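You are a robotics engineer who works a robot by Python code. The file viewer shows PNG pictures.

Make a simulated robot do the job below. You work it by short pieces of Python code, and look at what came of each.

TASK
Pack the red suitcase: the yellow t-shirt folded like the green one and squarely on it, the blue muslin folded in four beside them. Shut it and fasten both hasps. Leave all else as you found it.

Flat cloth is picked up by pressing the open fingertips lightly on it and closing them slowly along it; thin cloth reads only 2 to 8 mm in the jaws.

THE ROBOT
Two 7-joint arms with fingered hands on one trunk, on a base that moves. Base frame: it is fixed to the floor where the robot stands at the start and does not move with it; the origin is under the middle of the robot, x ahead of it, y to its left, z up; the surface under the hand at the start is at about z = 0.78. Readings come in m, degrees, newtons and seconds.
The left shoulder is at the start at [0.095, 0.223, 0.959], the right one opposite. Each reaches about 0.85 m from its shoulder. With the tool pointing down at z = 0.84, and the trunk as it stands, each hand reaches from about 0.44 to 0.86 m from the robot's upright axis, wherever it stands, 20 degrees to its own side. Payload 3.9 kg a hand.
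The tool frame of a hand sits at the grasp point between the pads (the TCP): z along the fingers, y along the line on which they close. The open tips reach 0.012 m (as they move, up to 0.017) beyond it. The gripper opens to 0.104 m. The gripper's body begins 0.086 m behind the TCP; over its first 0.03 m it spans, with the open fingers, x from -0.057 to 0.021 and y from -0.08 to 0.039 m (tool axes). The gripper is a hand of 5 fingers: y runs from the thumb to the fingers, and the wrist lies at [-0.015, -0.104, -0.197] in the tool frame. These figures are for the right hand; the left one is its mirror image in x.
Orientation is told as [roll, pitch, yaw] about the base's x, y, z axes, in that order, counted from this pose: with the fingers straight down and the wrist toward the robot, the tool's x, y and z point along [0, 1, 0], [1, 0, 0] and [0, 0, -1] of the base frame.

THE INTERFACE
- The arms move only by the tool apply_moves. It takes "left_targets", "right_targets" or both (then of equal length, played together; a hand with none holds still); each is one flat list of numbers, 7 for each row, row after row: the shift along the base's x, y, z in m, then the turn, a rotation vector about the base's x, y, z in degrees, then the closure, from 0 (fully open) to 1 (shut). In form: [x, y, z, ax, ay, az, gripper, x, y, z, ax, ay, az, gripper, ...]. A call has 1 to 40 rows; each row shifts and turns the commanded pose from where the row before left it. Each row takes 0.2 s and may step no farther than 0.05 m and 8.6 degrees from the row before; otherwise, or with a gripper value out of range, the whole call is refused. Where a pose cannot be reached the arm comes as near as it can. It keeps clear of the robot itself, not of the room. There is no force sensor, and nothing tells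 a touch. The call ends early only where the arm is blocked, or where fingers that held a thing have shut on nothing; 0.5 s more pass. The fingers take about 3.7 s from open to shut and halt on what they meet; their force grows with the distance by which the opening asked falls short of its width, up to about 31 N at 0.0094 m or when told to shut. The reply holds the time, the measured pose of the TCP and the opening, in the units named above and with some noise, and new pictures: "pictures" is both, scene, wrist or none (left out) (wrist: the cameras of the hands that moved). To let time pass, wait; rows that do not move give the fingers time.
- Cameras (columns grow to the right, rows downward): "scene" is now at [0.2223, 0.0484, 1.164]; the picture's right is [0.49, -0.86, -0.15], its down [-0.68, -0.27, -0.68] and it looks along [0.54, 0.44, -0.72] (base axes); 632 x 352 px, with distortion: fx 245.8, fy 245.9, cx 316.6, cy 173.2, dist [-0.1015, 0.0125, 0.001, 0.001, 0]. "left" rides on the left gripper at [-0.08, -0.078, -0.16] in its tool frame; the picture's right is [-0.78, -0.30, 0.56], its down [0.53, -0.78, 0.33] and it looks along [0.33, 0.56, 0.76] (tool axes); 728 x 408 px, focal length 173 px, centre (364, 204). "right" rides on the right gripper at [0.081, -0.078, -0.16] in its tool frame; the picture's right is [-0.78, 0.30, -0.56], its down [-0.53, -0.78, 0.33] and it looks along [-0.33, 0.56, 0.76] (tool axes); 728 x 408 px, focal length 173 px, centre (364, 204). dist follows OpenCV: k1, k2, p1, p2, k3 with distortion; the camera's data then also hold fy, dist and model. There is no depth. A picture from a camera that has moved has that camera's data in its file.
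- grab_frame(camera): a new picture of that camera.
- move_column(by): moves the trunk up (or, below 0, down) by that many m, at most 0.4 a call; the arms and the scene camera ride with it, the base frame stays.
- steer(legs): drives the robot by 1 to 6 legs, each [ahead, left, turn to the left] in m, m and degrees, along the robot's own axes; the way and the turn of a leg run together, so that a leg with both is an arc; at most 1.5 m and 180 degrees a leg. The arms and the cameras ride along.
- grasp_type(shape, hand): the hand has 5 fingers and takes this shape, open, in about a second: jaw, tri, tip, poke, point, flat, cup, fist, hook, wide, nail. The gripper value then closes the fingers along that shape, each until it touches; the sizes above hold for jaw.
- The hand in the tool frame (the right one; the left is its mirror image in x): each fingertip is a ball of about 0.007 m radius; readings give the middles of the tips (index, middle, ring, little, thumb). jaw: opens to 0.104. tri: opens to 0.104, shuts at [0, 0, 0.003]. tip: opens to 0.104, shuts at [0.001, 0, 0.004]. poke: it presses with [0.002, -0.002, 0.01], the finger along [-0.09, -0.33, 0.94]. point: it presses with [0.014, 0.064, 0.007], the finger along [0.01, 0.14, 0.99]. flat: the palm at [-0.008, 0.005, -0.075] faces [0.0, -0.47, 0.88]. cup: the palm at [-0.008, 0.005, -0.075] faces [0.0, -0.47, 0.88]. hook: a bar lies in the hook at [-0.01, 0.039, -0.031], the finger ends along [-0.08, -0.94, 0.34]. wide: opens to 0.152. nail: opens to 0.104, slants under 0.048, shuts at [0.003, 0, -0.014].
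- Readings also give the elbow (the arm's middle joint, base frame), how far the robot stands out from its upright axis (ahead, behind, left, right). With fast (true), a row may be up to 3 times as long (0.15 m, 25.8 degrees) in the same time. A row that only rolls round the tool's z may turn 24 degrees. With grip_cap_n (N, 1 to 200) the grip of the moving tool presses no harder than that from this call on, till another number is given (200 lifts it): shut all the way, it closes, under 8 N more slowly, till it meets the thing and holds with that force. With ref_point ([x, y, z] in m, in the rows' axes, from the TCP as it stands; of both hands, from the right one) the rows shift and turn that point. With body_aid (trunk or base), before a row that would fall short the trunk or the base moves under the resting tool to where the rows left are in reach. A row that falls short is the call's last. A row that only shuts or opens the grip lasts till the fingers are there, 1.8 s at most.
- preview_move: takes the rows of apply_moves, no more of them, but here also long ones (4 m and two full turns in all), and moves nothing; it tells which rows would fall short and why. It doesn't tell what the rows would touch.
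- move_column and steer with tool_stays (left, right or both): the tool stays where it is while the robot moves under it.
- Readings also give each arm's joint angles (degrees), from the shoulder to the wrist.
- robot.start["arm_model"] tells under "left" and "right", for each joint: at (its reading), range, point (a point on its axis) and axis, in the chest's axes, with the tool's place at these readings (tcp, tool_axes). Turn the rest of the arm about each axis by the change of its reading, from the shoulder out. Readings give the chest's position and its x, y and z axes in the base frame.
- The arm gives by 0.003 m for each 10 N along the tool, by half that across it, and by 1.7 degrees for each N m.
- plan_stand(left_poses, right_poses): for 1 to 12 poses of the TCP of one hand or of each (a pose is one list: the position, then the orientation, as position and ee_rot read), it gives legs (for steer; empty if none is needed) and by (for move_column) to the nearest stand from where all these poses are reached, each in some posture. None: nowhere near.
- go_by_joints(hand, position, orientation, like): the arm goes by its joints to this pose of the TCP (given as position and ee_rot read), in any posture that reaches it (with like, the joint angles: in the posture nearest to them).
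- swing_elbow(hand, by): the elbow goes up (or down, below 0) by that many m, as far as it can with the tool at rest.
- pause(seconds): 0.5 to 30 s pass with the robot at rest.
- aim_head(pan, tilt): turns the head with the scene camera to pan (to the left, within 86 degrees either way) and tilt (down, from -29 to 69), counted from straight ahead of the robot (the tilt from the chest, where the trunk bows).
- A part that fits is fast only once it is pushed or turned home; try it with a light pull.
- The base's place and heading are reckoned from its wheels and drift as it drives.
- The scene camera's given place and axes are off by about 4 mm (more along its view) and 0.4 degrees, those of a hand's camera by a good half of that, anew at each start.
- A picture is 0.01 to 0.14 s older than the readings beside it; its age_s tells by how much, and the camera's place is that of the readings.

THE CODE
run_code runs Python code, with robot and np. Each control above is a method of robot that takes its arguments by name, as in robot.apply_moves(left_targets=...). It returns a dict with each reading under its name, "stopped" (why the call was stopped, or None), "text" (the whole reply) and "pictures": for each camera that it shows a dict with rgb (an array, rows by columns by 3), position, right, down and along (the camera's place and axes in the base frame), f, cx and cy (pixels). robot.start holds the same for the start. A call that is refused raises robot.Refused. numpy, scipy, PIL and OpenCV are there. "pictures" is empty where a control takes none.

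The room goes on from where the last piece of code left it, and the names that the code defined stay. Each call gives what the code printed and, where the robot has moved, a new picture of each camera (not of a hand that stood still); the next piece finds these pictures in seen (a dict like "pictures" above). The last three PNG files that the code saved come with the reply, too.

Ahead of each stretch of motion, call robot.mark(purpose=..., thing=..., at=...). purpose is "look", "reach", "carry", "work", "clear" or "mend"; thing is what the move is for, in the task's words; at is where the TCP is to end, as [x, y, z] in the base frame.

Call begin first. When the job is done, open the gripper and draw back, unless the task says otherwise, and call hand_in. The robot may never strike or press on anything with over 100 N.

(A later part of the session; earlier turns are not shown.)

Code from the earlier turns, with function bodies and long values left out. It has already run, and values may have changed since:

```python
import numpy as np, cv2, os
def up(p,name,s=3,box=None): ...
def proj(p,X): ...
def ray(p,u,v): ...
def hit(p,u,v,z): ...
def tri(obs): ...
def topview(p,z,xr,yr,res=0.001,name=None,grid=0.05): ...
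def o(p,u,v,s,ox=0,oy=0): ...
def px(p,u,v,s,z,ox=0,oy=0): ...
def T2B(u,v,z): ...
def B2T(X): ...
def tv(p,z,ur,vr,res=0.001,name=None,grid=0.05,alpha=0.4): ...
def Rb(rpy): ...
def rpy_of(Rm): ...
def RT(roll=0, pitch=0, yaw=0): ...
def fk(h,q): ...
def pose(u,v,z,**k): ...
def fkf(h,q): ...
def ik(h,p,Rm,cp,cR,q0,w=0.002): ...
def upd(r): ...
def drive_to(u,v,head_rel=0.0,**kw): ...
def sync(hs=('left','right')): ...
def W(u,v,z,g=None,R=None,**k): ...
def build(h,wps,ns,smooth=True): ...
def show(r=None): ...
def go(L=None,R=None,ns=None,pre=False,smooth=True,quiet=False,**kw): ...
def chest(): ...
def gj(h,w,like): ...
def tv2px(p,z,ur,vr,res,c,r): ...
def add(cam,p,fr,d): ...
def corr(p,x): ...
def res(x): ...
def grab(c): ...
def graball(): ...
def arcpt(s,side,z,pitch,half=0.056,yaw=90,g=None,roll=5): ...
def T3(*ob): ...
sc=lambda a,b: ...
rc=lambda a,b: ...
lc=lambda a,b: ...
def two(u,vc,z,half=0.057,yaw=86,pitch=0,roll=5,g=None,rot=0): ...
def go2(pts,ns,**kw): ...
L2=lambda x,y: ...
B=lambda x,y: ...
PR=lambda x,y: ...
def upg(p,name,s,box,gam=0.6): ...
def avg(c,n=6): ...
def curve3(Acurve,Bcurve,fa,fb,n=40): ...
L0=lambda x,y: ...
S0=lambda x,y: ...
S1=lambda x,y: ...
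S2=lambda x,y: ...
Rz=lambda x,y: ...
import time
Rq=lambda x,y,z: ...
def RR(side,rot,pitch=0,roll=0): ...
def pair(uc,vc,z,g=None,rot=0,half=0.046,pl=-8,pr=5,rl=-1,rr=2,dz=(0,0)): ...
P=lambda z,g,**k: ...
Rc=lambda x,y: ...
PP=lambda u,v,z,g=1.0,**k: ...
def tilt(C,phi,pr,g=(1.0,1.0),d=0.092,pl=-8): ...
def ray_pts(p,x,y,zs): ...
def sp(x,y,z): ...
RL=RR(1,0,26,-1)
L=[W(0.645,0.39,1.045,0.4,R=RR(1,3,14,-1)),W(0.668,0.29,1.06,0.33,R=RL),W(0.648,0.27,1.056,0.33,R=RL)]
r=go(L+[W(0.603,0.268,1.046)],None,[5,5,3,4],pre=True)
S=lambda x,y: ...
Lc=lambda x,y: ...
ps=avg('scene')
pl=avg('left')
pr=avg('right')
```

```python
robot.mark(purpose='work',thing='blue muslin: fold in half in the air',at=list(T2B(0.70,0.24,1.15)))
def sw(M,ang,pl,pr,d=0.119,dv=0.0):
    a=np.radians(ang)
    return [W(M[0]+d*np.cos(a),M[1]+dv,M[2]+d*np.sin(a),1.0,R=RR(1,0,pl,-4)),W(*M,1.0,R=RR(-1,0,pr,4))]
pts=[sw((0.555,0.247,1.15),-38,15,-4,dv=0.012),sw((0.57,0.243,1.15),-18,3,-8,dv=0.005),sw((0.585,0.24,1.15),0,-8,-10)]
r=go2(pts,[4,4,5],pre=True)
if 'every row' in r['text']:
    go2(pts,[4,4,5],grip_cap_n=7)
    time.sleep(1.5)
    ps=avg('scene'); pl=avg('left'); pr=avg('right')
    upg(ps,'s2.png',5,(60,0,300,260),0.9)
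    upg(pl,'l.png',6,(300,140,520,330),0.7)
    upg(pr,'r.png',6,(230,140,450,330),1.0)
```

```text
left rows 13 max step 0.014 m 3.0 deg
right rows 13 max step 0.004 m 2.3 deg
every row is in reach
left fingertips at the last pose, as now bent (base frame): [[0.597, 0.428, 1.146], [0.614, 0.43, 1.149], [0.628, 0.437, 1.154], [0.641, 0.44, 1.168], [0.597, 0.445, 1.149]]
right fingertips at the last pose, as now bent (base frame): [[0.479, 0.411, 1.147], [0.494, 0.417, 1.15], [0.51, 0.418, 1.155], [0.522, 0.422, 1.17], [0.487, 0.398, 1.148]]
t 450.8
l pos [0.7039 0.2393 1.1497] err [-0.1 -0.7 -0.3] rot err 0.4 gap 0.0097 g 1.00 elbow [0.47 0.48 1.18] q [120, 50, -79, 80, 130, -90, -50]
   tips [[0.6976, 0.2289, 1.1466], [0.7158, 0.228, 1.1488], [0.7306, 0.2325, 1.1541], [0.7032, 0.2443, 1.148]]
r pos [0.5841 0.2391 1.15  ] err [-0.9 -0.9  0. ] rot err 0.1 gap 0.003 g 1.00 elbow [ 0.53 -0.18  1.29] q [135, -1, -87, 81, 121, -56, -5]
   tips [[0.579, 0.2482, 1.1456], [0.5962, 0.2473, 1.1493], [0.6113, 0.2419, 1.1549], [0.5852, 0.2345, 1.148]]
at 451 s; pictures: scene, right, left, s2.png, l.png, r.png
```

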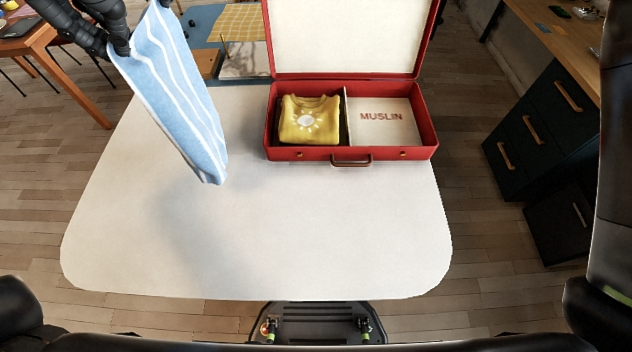

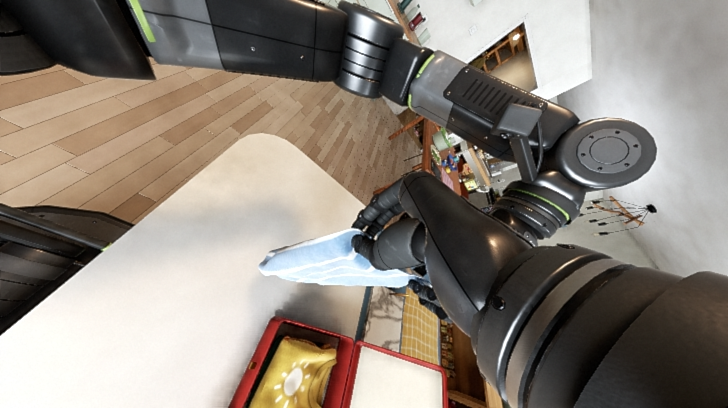

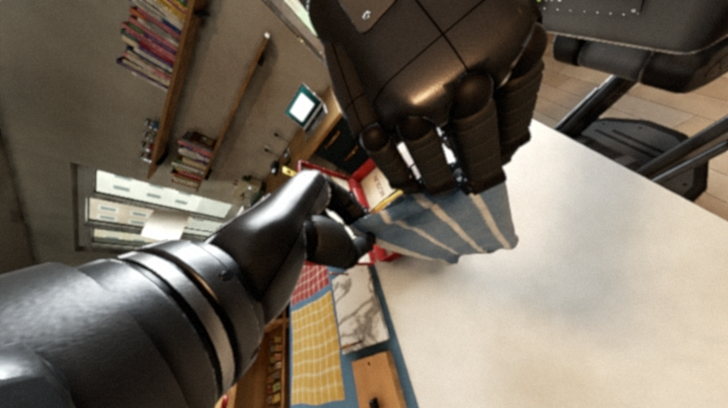

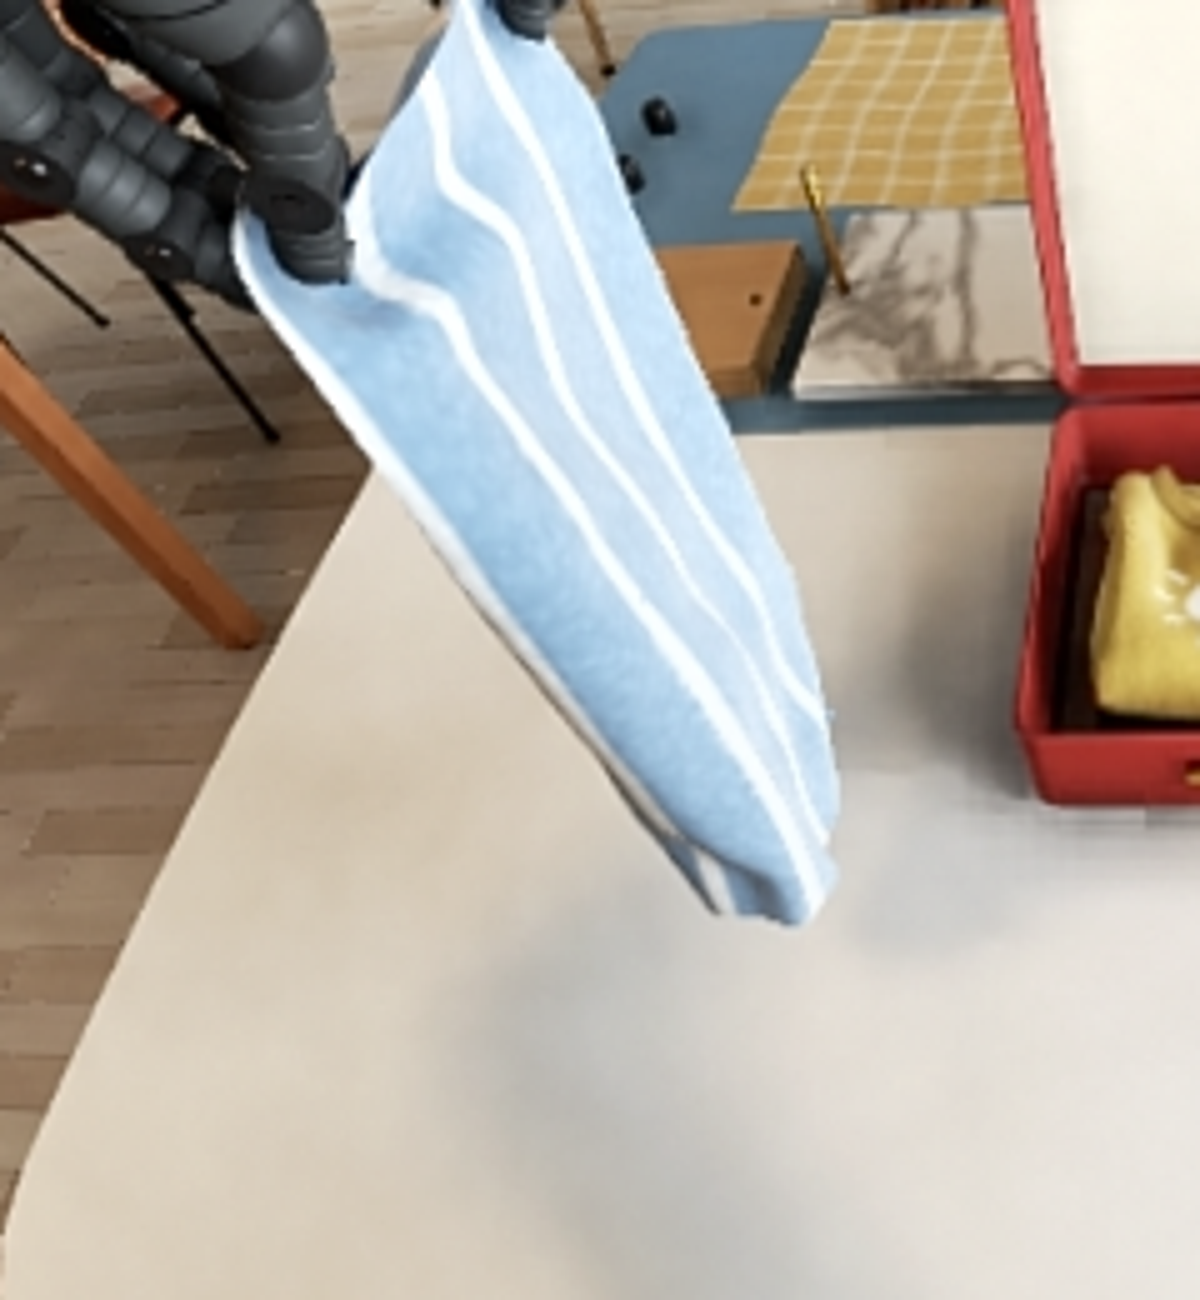

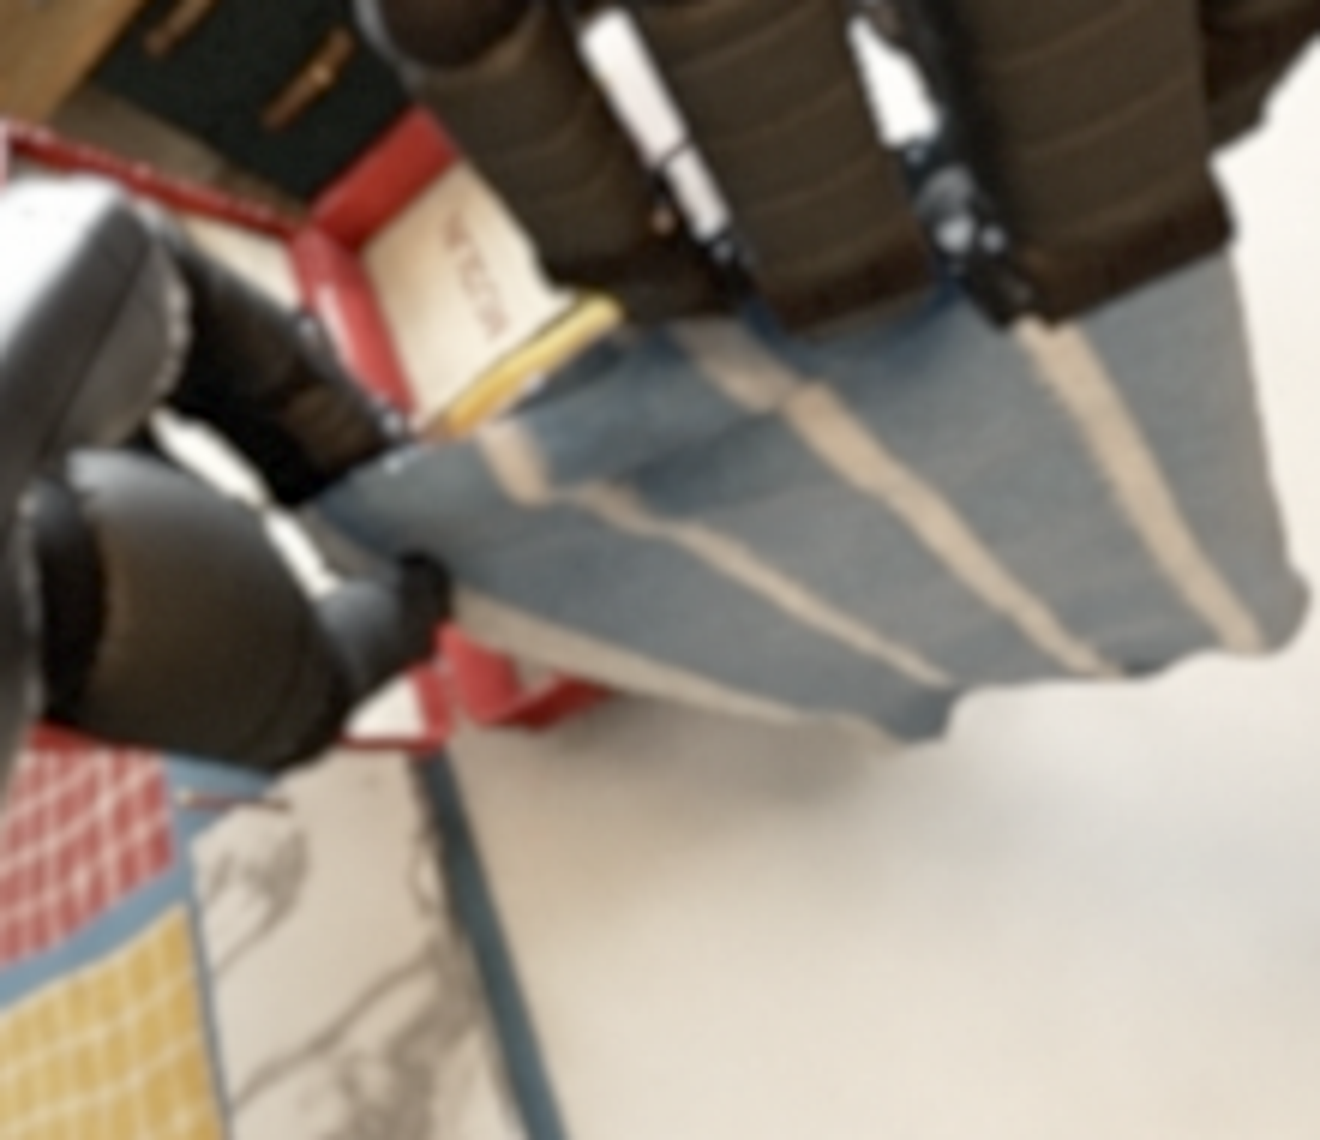

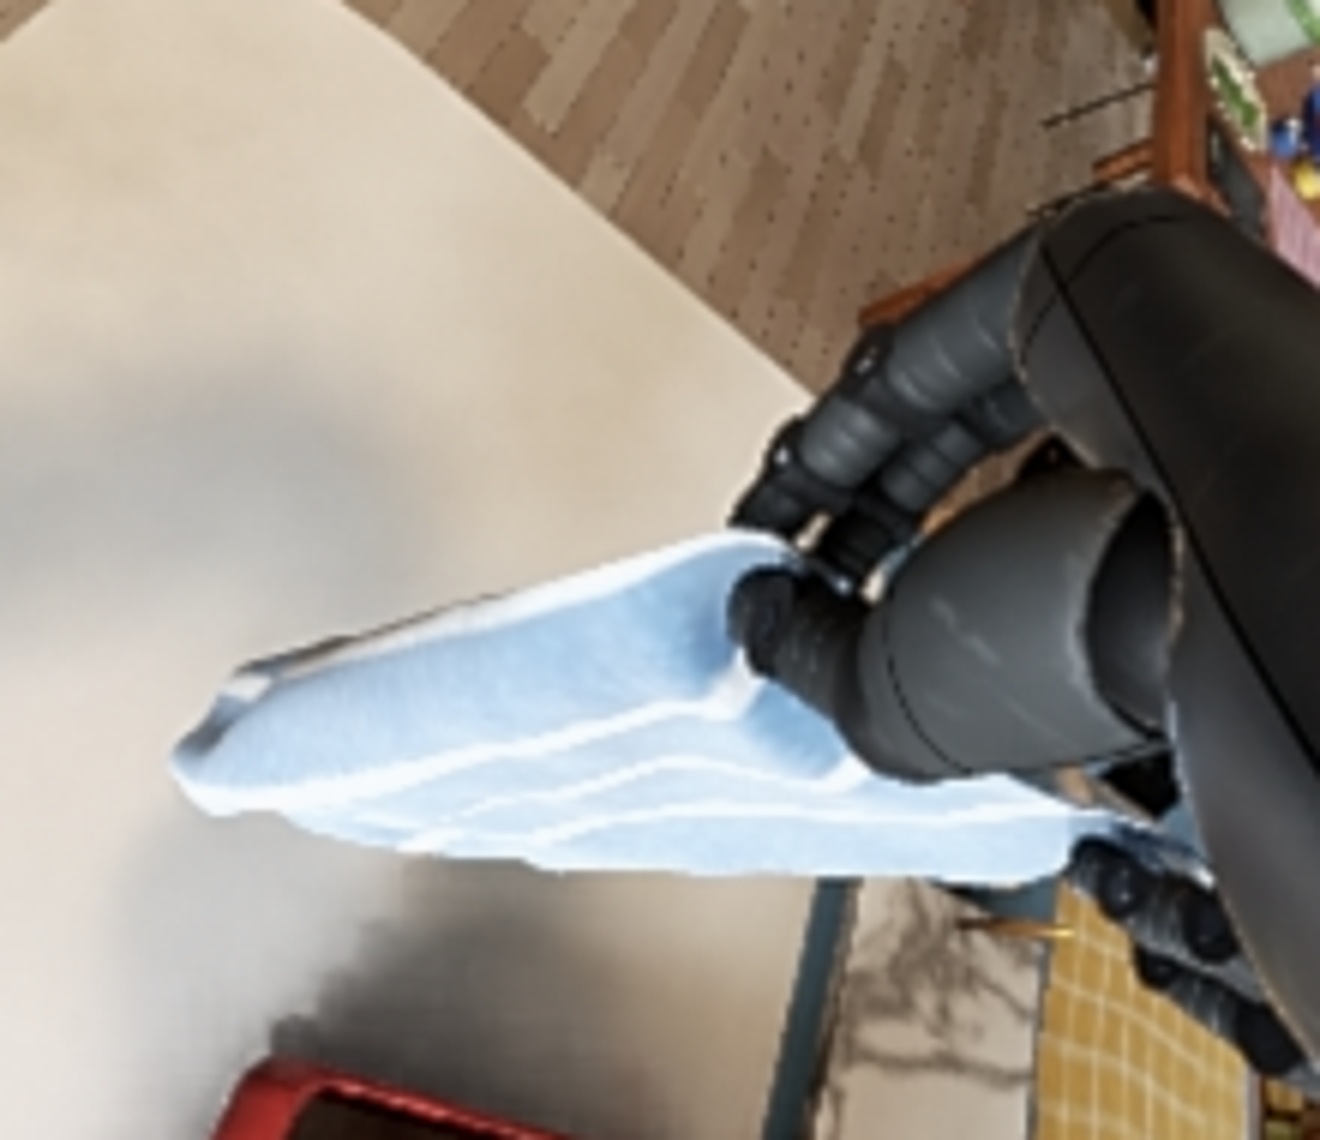

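```python
S=lambda x,y:o(ps,x,y,5,60,0); Lc=lambda x,y:o(pl,x,y,6,300,140); Rc=lambda x,y:o(pr,x,y,6,230,140)
print('near R',T3(S(795,923),Rc(175,770)))
print('near L',T3(S(718,912),Lc(1265,650)),T3(S(718,912),Lc(1305,600)))
print('far',T3(S(832,715),Lc(900,745)),T3(S(832,715),Rc(530,868)))
def P2(u,v,z,g=1.0,half=0.057,pl=-12,pr=-12,rl=-4,rr=4,yl=0,dz=0,dv=0):
    return [W(u+half,v+dv,z+dz,g,R=RR(1,yl,pl,rl)),W(u-half,v-dv,z-dz,g,R=RR(-1,0,pr,rr))]
path=[P2(0.72,0.16,1.15),P2(0.785,0.04,1.11),P2(0.793,-0.06,1.05),P2(0.793,-0.165,1.02,rl=-8),P2(0.793,-0.222,0.945,rl=-10),P2(0.793,-0.17,0.88,rl=-6),P2(0.793,-0.10,0.815,rl=-2)]
r=go2(path,[5,6,5,5,5,5,6],pre=True)
```

```text
near R (array([0.579, 0.22 , 0.853]), [1.5, 1.4])
near L (array([0.597, 0.264, 0.832]), [2.2, 3.1]) (array([0.583, 0.256, 0.851]), [0.1, 0.2])
far (array([0.721, 0.243, 0.815]), [3.3, 3.8]) (array([0.761, 0.259, 0.775]), [6.0, 5.4])
left rows 37 max step 0.025 m 0.8 deg
right rows 37 max step 0.025 m 0.4 deg
left hand would fall short: row 21, 22, 23, 24 (row 21: the arm is stretched; short by 0.007 m and 0.0 degrees; another posture of the arm reaches the last pose; with body_aid the robot looks for a place from which the rows are in reach)
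left fingertips at the last pose, as now bent (base frame): [[0.839, 0.148, 0.81], [0.855, 0.152, 0.814], [0.868, 0.16, 0.82], [0.881, 0.163, 0.835], [0.839, 0.163, 0.813]]
right fingertips at the last pose, as now bent (base frame): [[0.725, 0.133, 0.81], [0.741, 0.136, 0.815], [0.758, 0.136, 0.821], [0.769, 0.14, 0.836], [0.734, 0.121, 0.812]]
at 451 s; pictures: scene
```

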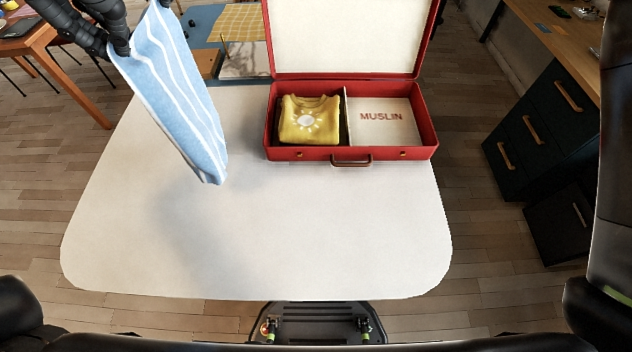

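```python
k=dict(pl=-17,pr=-16)
path=[P2(0.72,0.16,1.15),P2(0.78,0.04,1.11,**k),P2(0.786,-0.06,1.05,rl=-6,**k),P2(0.786,-0.165,1.02,rl=-9,**k),P2(0.786,-0.222,0.945,rl=-11,**k),P2(0.786,-0.17,0.88,rl=-6,**k),P2(0.786,-0.10,0.815,rl=-2,**k)]
r=go2(path,[5,6,5,5,5,5,6],pre=True)
if 'every row' in r['text']:
    robot.mark(purpose='carry',thing='blue muslin: lay its lower half in the compartment',at=list(T2B(0.786,-0.222,0.945)))
    go2(path[:4],[5,6,5,6],grip_cap_n=7)
    ps=avg('scene'); pl=avg('left'); pr=avg('right')
    upg(ps,'s2.png',6,(250,0,470,180),0.9)
    upg(pl,'l.png',5,(300,140,560,400),0.7)
    upg(pr,'r.png',5,(180,100,450,330),0.9)
```

```text
left rows 37 max step 0.025 m 1.0 deg
right rows 37 max step 0.025 m 0.7 deg
every row is in reach
left fingertips at the last pose, as now bent (base frame): [[0.833, 0.146, 0.81], [0.848, 0.15, 0.815], [0.861, 0.158, 0.822], [0.873, 0.16, 0.839], [0.832, 0.161, 0.813]]
right fingertips at the last pose, as now bent (base frame): [[0.718, 0.13, 0.81], [0.734, 0.134, 0.815], [0.75, 0.133, 0.823], [0.761, 0.137, 0.838], [0.727, 0.118, 0.812]]
t 456.7
l pos [ 0.843  -0.1666  1.0191] err [ 0.  -1.6 -0.9] rot err 0.3 gap 0.0096 g 1.00 elbow [0.58 0.17 1.14] q [106, -9, -84, 38, 114, -56, -52]
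   tips [[0.8374, -0.1774, 1.0158], [0.8551, -0.1776, 1.021], [0.8688, -0.1723, 1.0282], [0.8425, -0.1618, 1.0169]]
r pos [ 0.7293 -0.1662  1.0198] err [ 0.3 -1.2 -0.2] rot err 0.3 gap 0.003 g 1.00 elbow [ 0.46 -0.47  1.14] q [111, 57, -88, 98, 121, -65, -55]
   tips [[0.7247, -0.157, 1.0149], [0.7413, -0.158, 1.0203], [0.7558, -0.1635, 1.0275], [0.7306, -0.1708, 1.018]]
at 457 s; pictures: scene, right, left, s2.png, l.png, r.png
```

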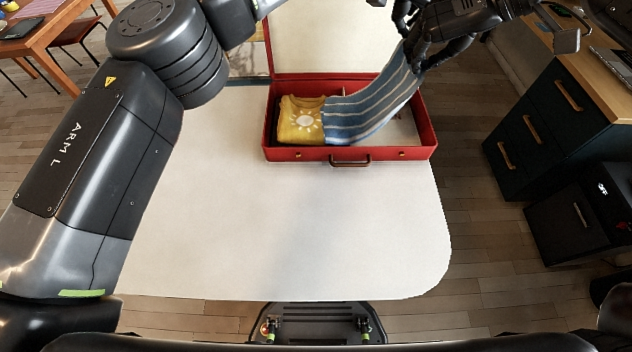

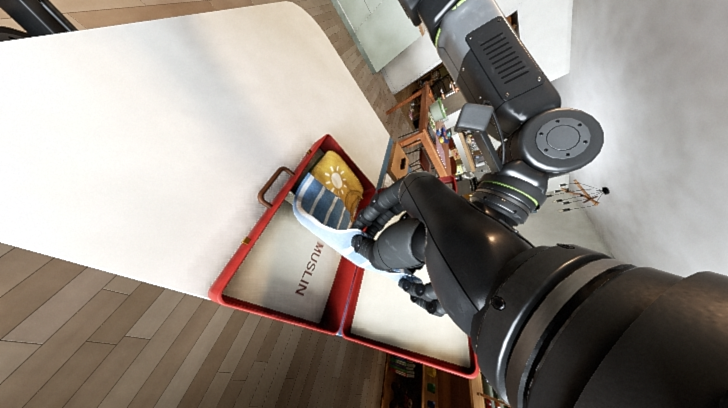

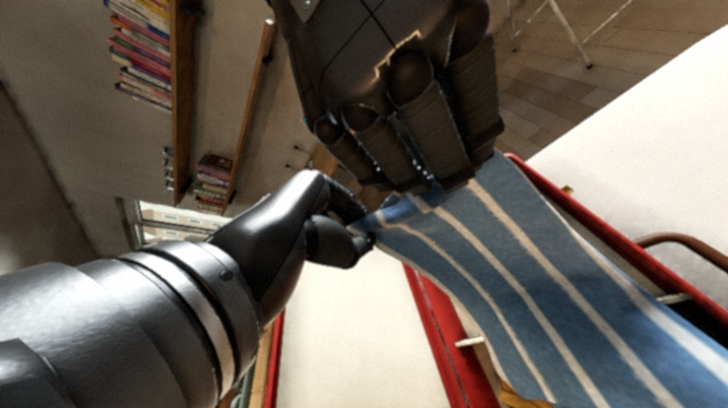

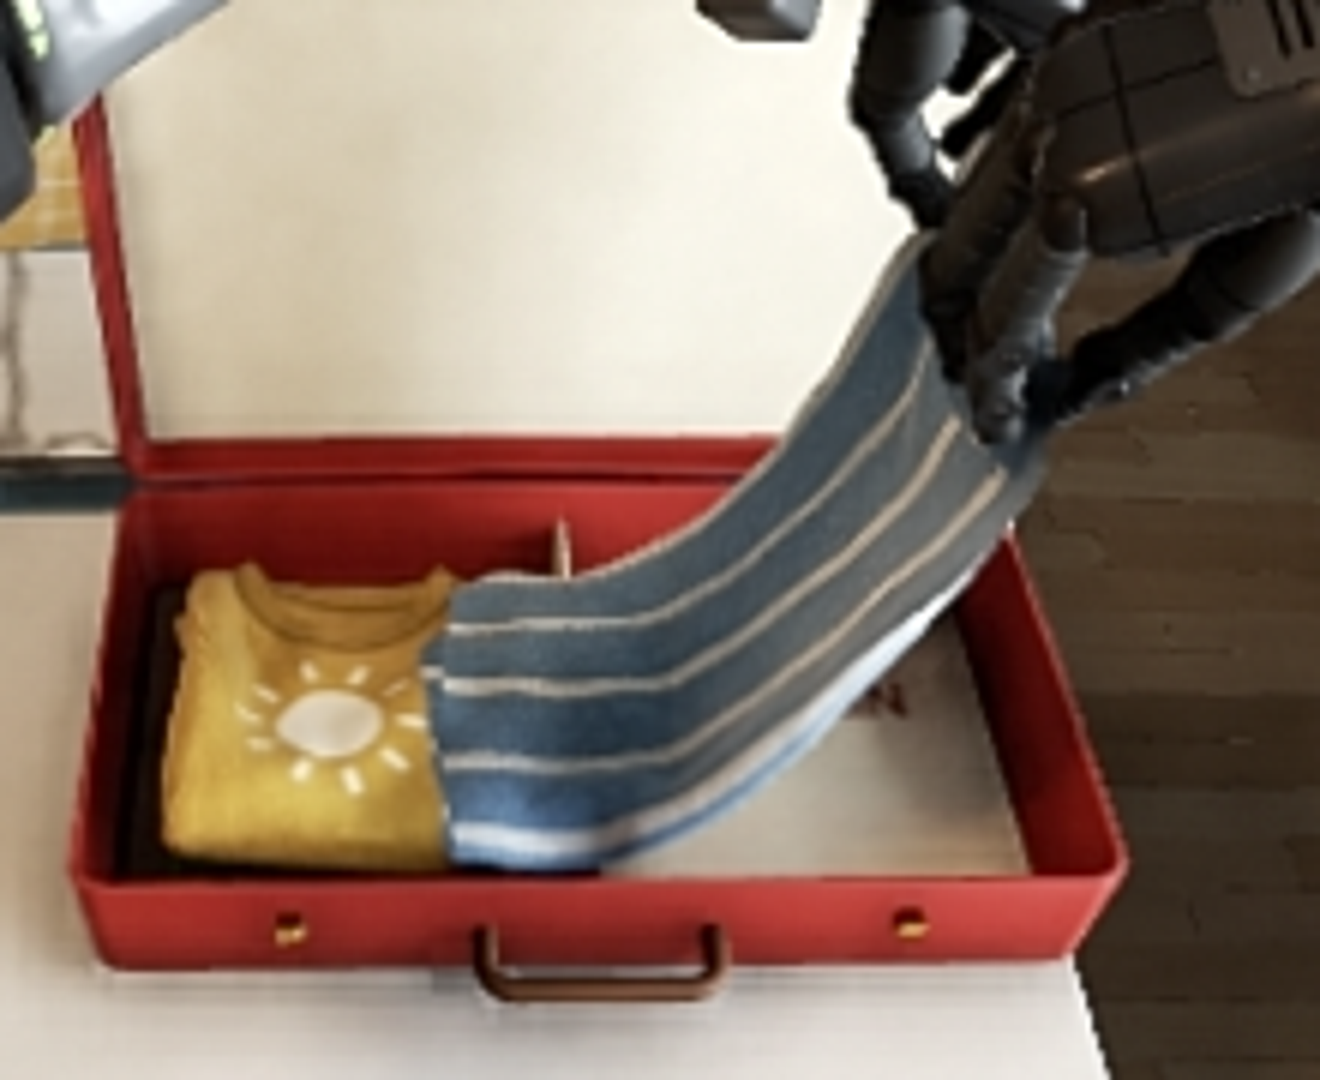

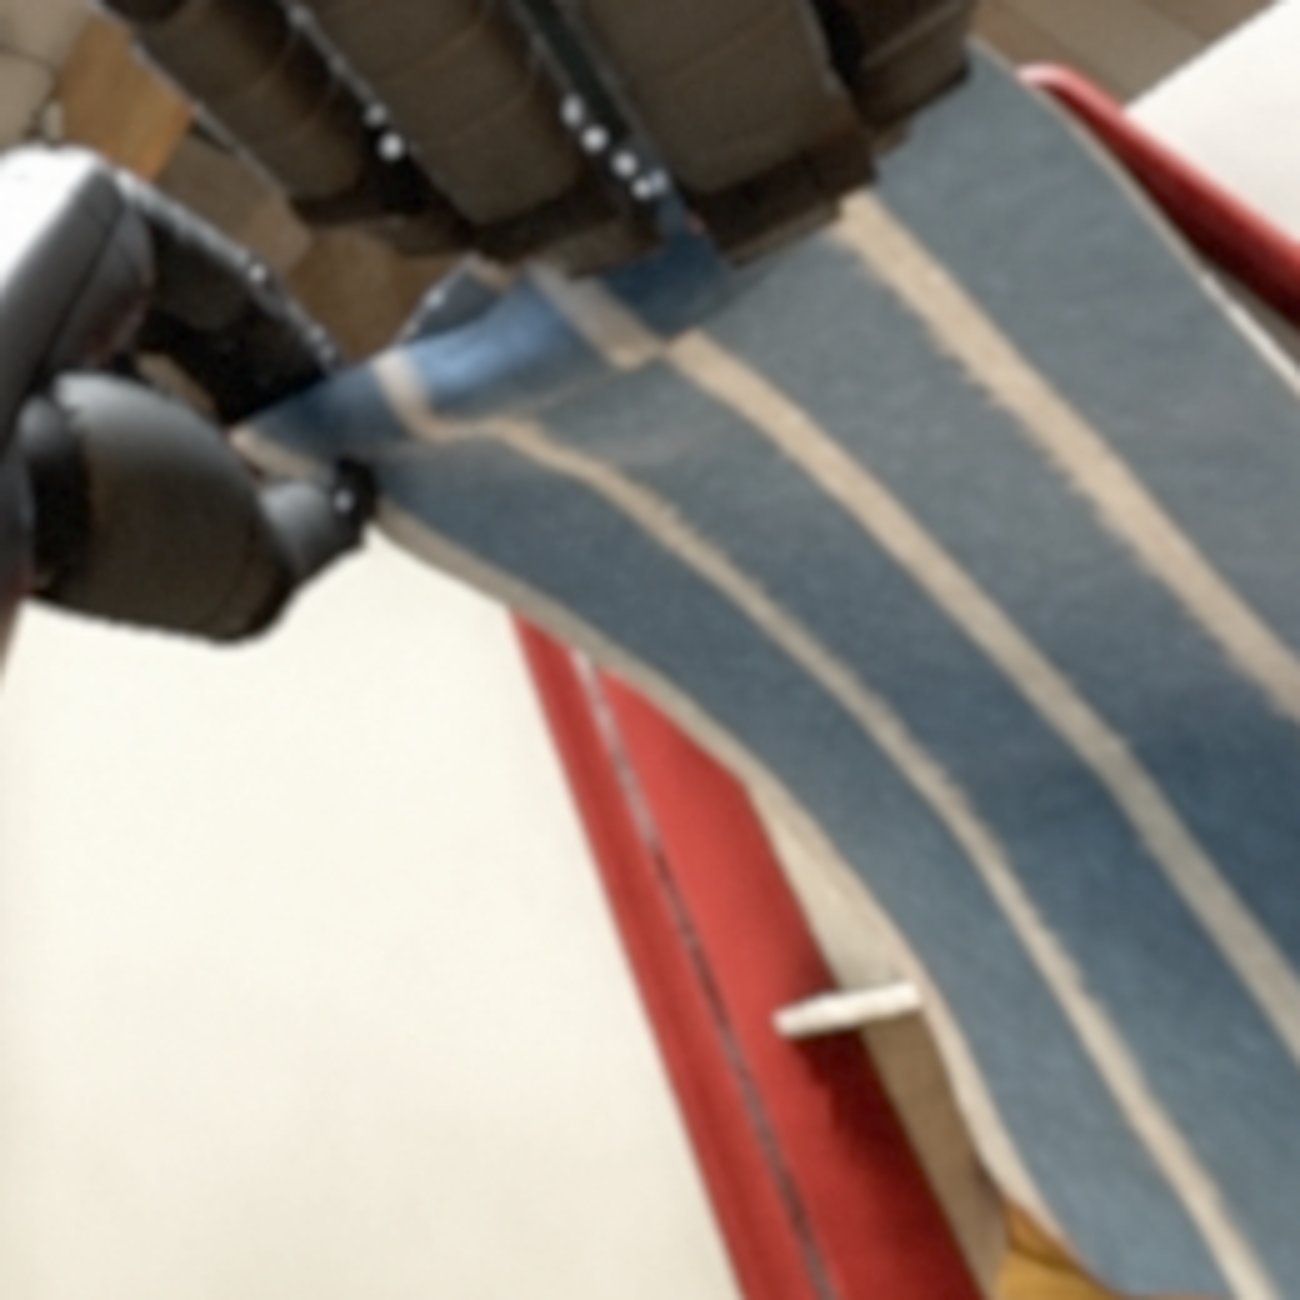

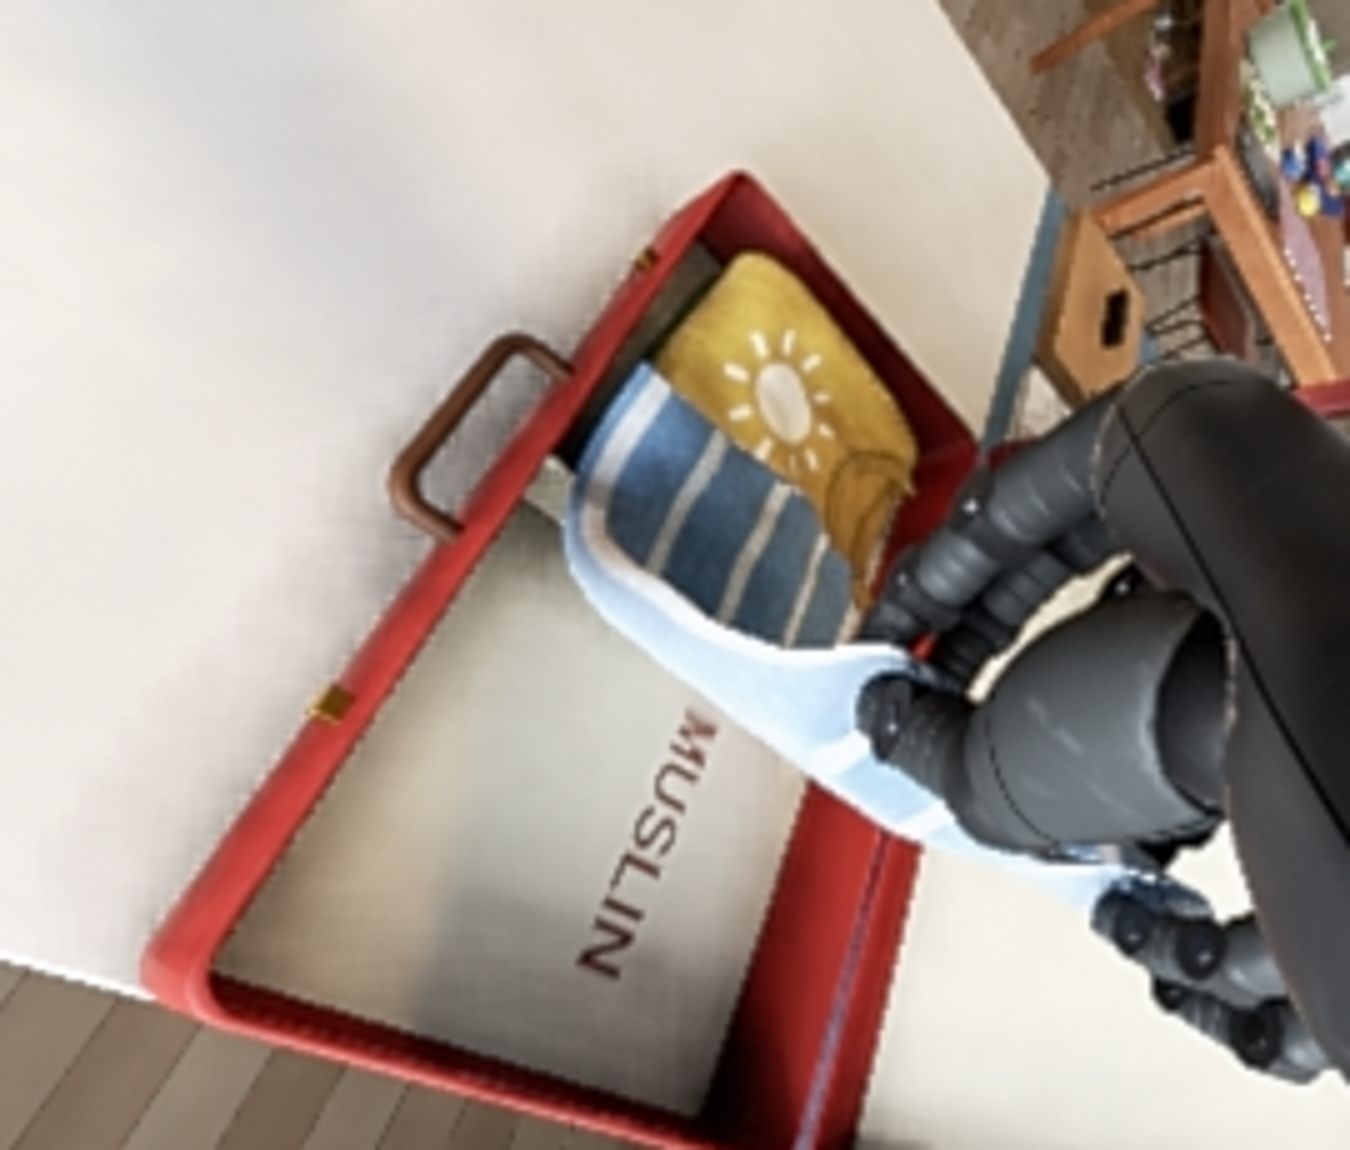

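```python
pts=[P2(0.786,-0.215,0.99,rl=-11,**k)]
r=go2(pts,[7],pre=True)
if 'every row' in r['text']:
    go2(pts,[7],grip_cap_n=7)
    ps=avg('scene'); pl=avg('left'); pr=avg('right')
    upg(ps,'s2.png',6,(250,0,470,180),0.9)
    upg(pl,'l.png',4,(340,120,680,408),0.7)
    upg(pr,'r.png',6,(220,130,430,320),0.9)
```

```text
left rows 7 max step 0.008 m 0.3 deg
right rows 7 max step 0.008 m 0.0 deg
every row is in reach
left fingertips at the last pose, as now bent (base frame): [[0.867, 0.036, 0.987], [0.882, 0.041, 0.992], [0.895, 0.05, 0.998], [0.906, 0.055, 1.015], [0.866, 0.052, 0.987]]
right fingertips at the last pose, as now bent (base frame): [[0.752, 0.021, 0.985], [0.768, 0.024, 0.99], [0.785, 0.024, 0.998], [0.795, 0.028, 1.013], [0.762, 0.009, 0.987]]
t 458.8
l pos [ 0.8427 -0.2162  0.9892] err [-0.3 -1.2 -0.8] rot err 0.3 gap 0.0096 g 1.00 elbow [0.56 0.12 1.12] q [103, -20, -82, 24, 114, -54, -58]
   tips [[0.8371, -0.2271, 0.9863], [0.8547, -0.2272, 0.9915], [0.8685, -0.2216, 0.9984], [0.8422, -0.2115, 0.9869]]
r pos [ 0.7285 -0.2162  0.99  ] err [-0.5 -1.2  0. ] rot err 0.3 gap 0.003 g 1.00 elbow [ 0.43 -0.49  1.12] q [108, 63, -89, 97, 123, -65, -64]
   tips [[0.7239, -0.207, 0.9851], [0.7406, -0.208, 0.9905], [0.7551, -0.2135, 0.9977], [0.7298, -0.2207, 0.9882]]
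at 459 s; pictures: scene, right, left, s2.png, l.png, r.png
```

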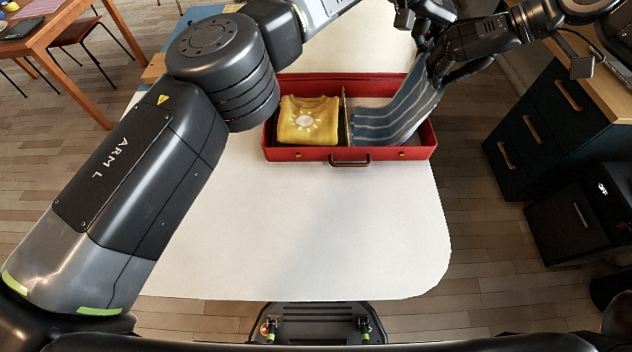

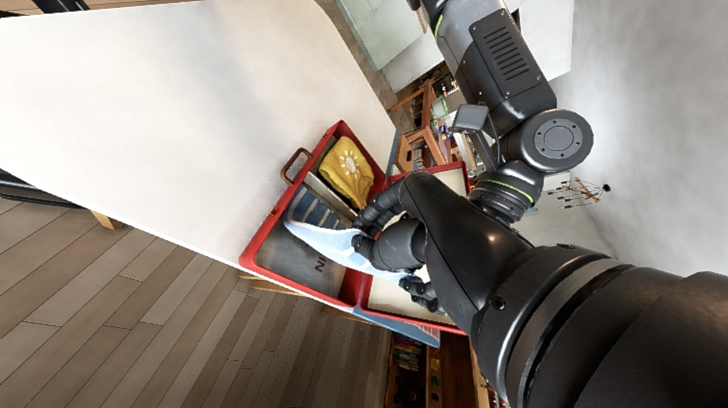

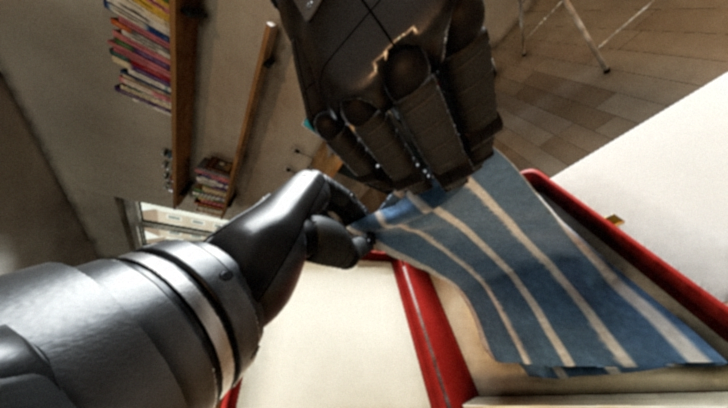

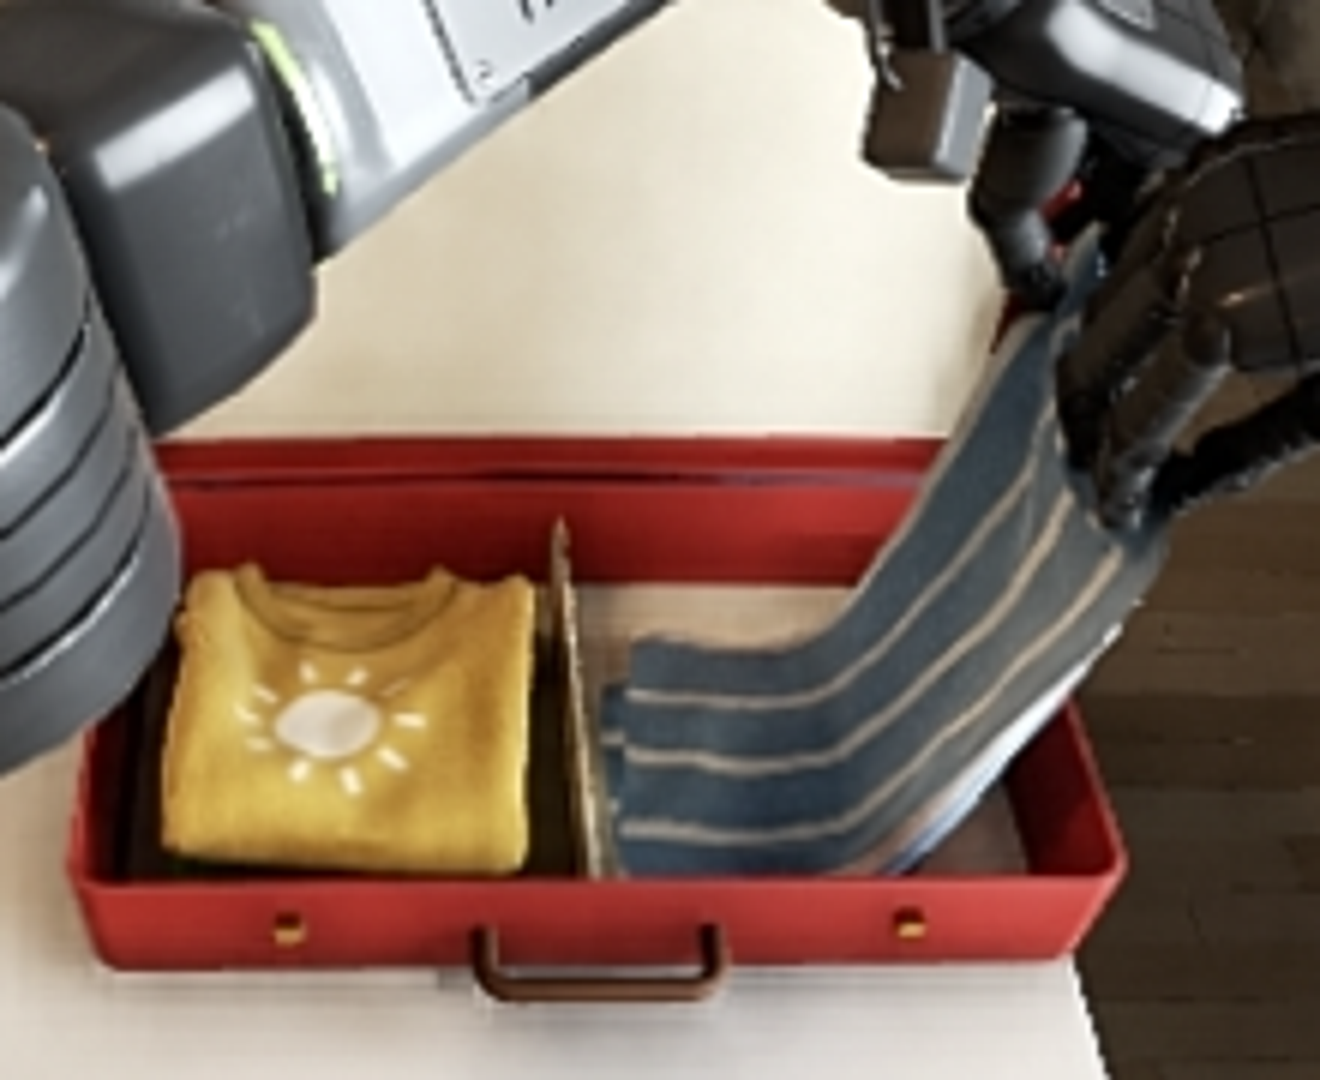

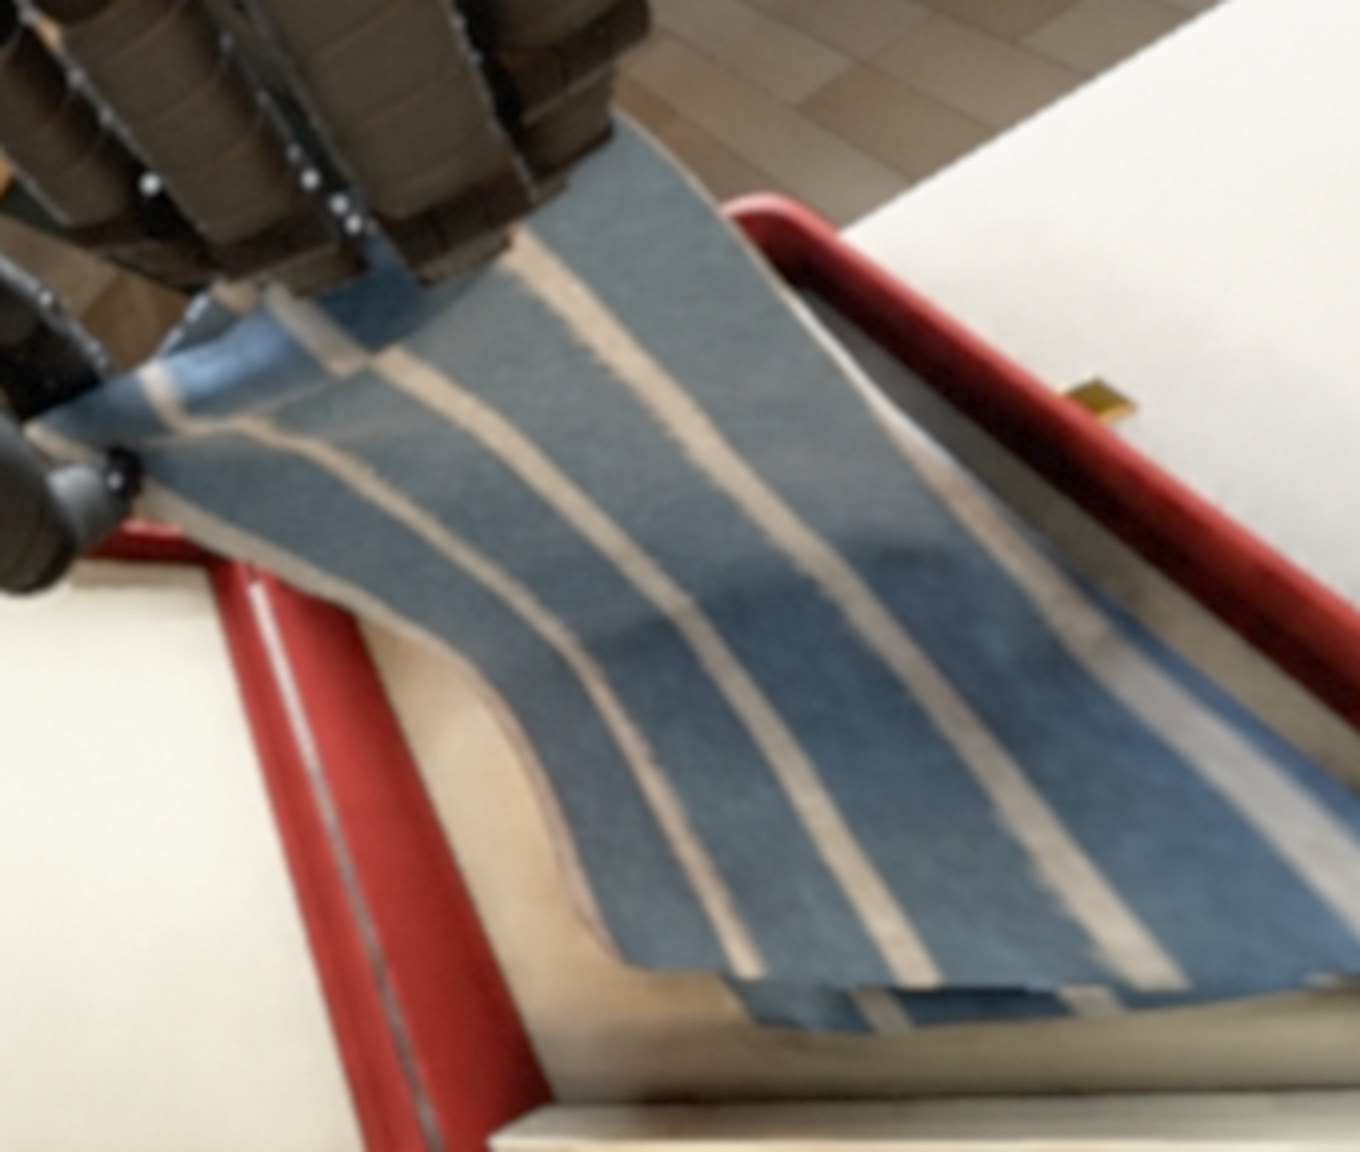

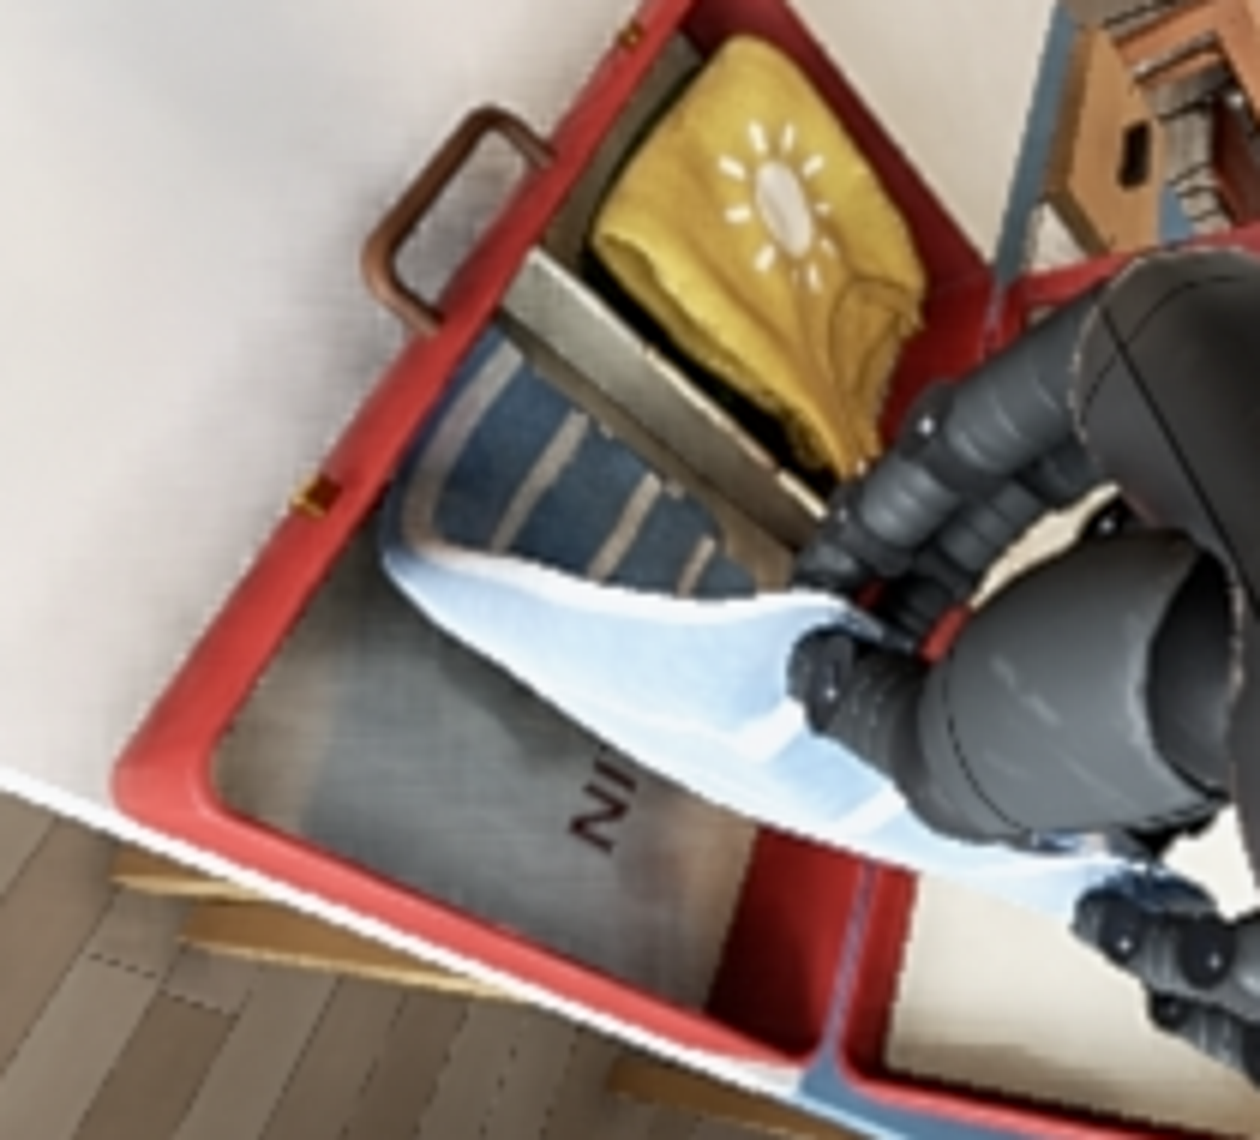

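```python
tv(pl,0.791,(0.66,0.93),(-0.27,-0.03),0.0003,'tvl.png',0.02)
tv(ps,0.791,(0.66,0.93),(-0.27,-0.03),0.0003,'tvs.png',0.02)
tv(pr,0.791,(0.66,0.93),(-0.27,-0.03),0.0003,'tvr.png',0.02)
```

```text
at 459 s; pictures: tvl.png, tvs.png, tvr.png
```

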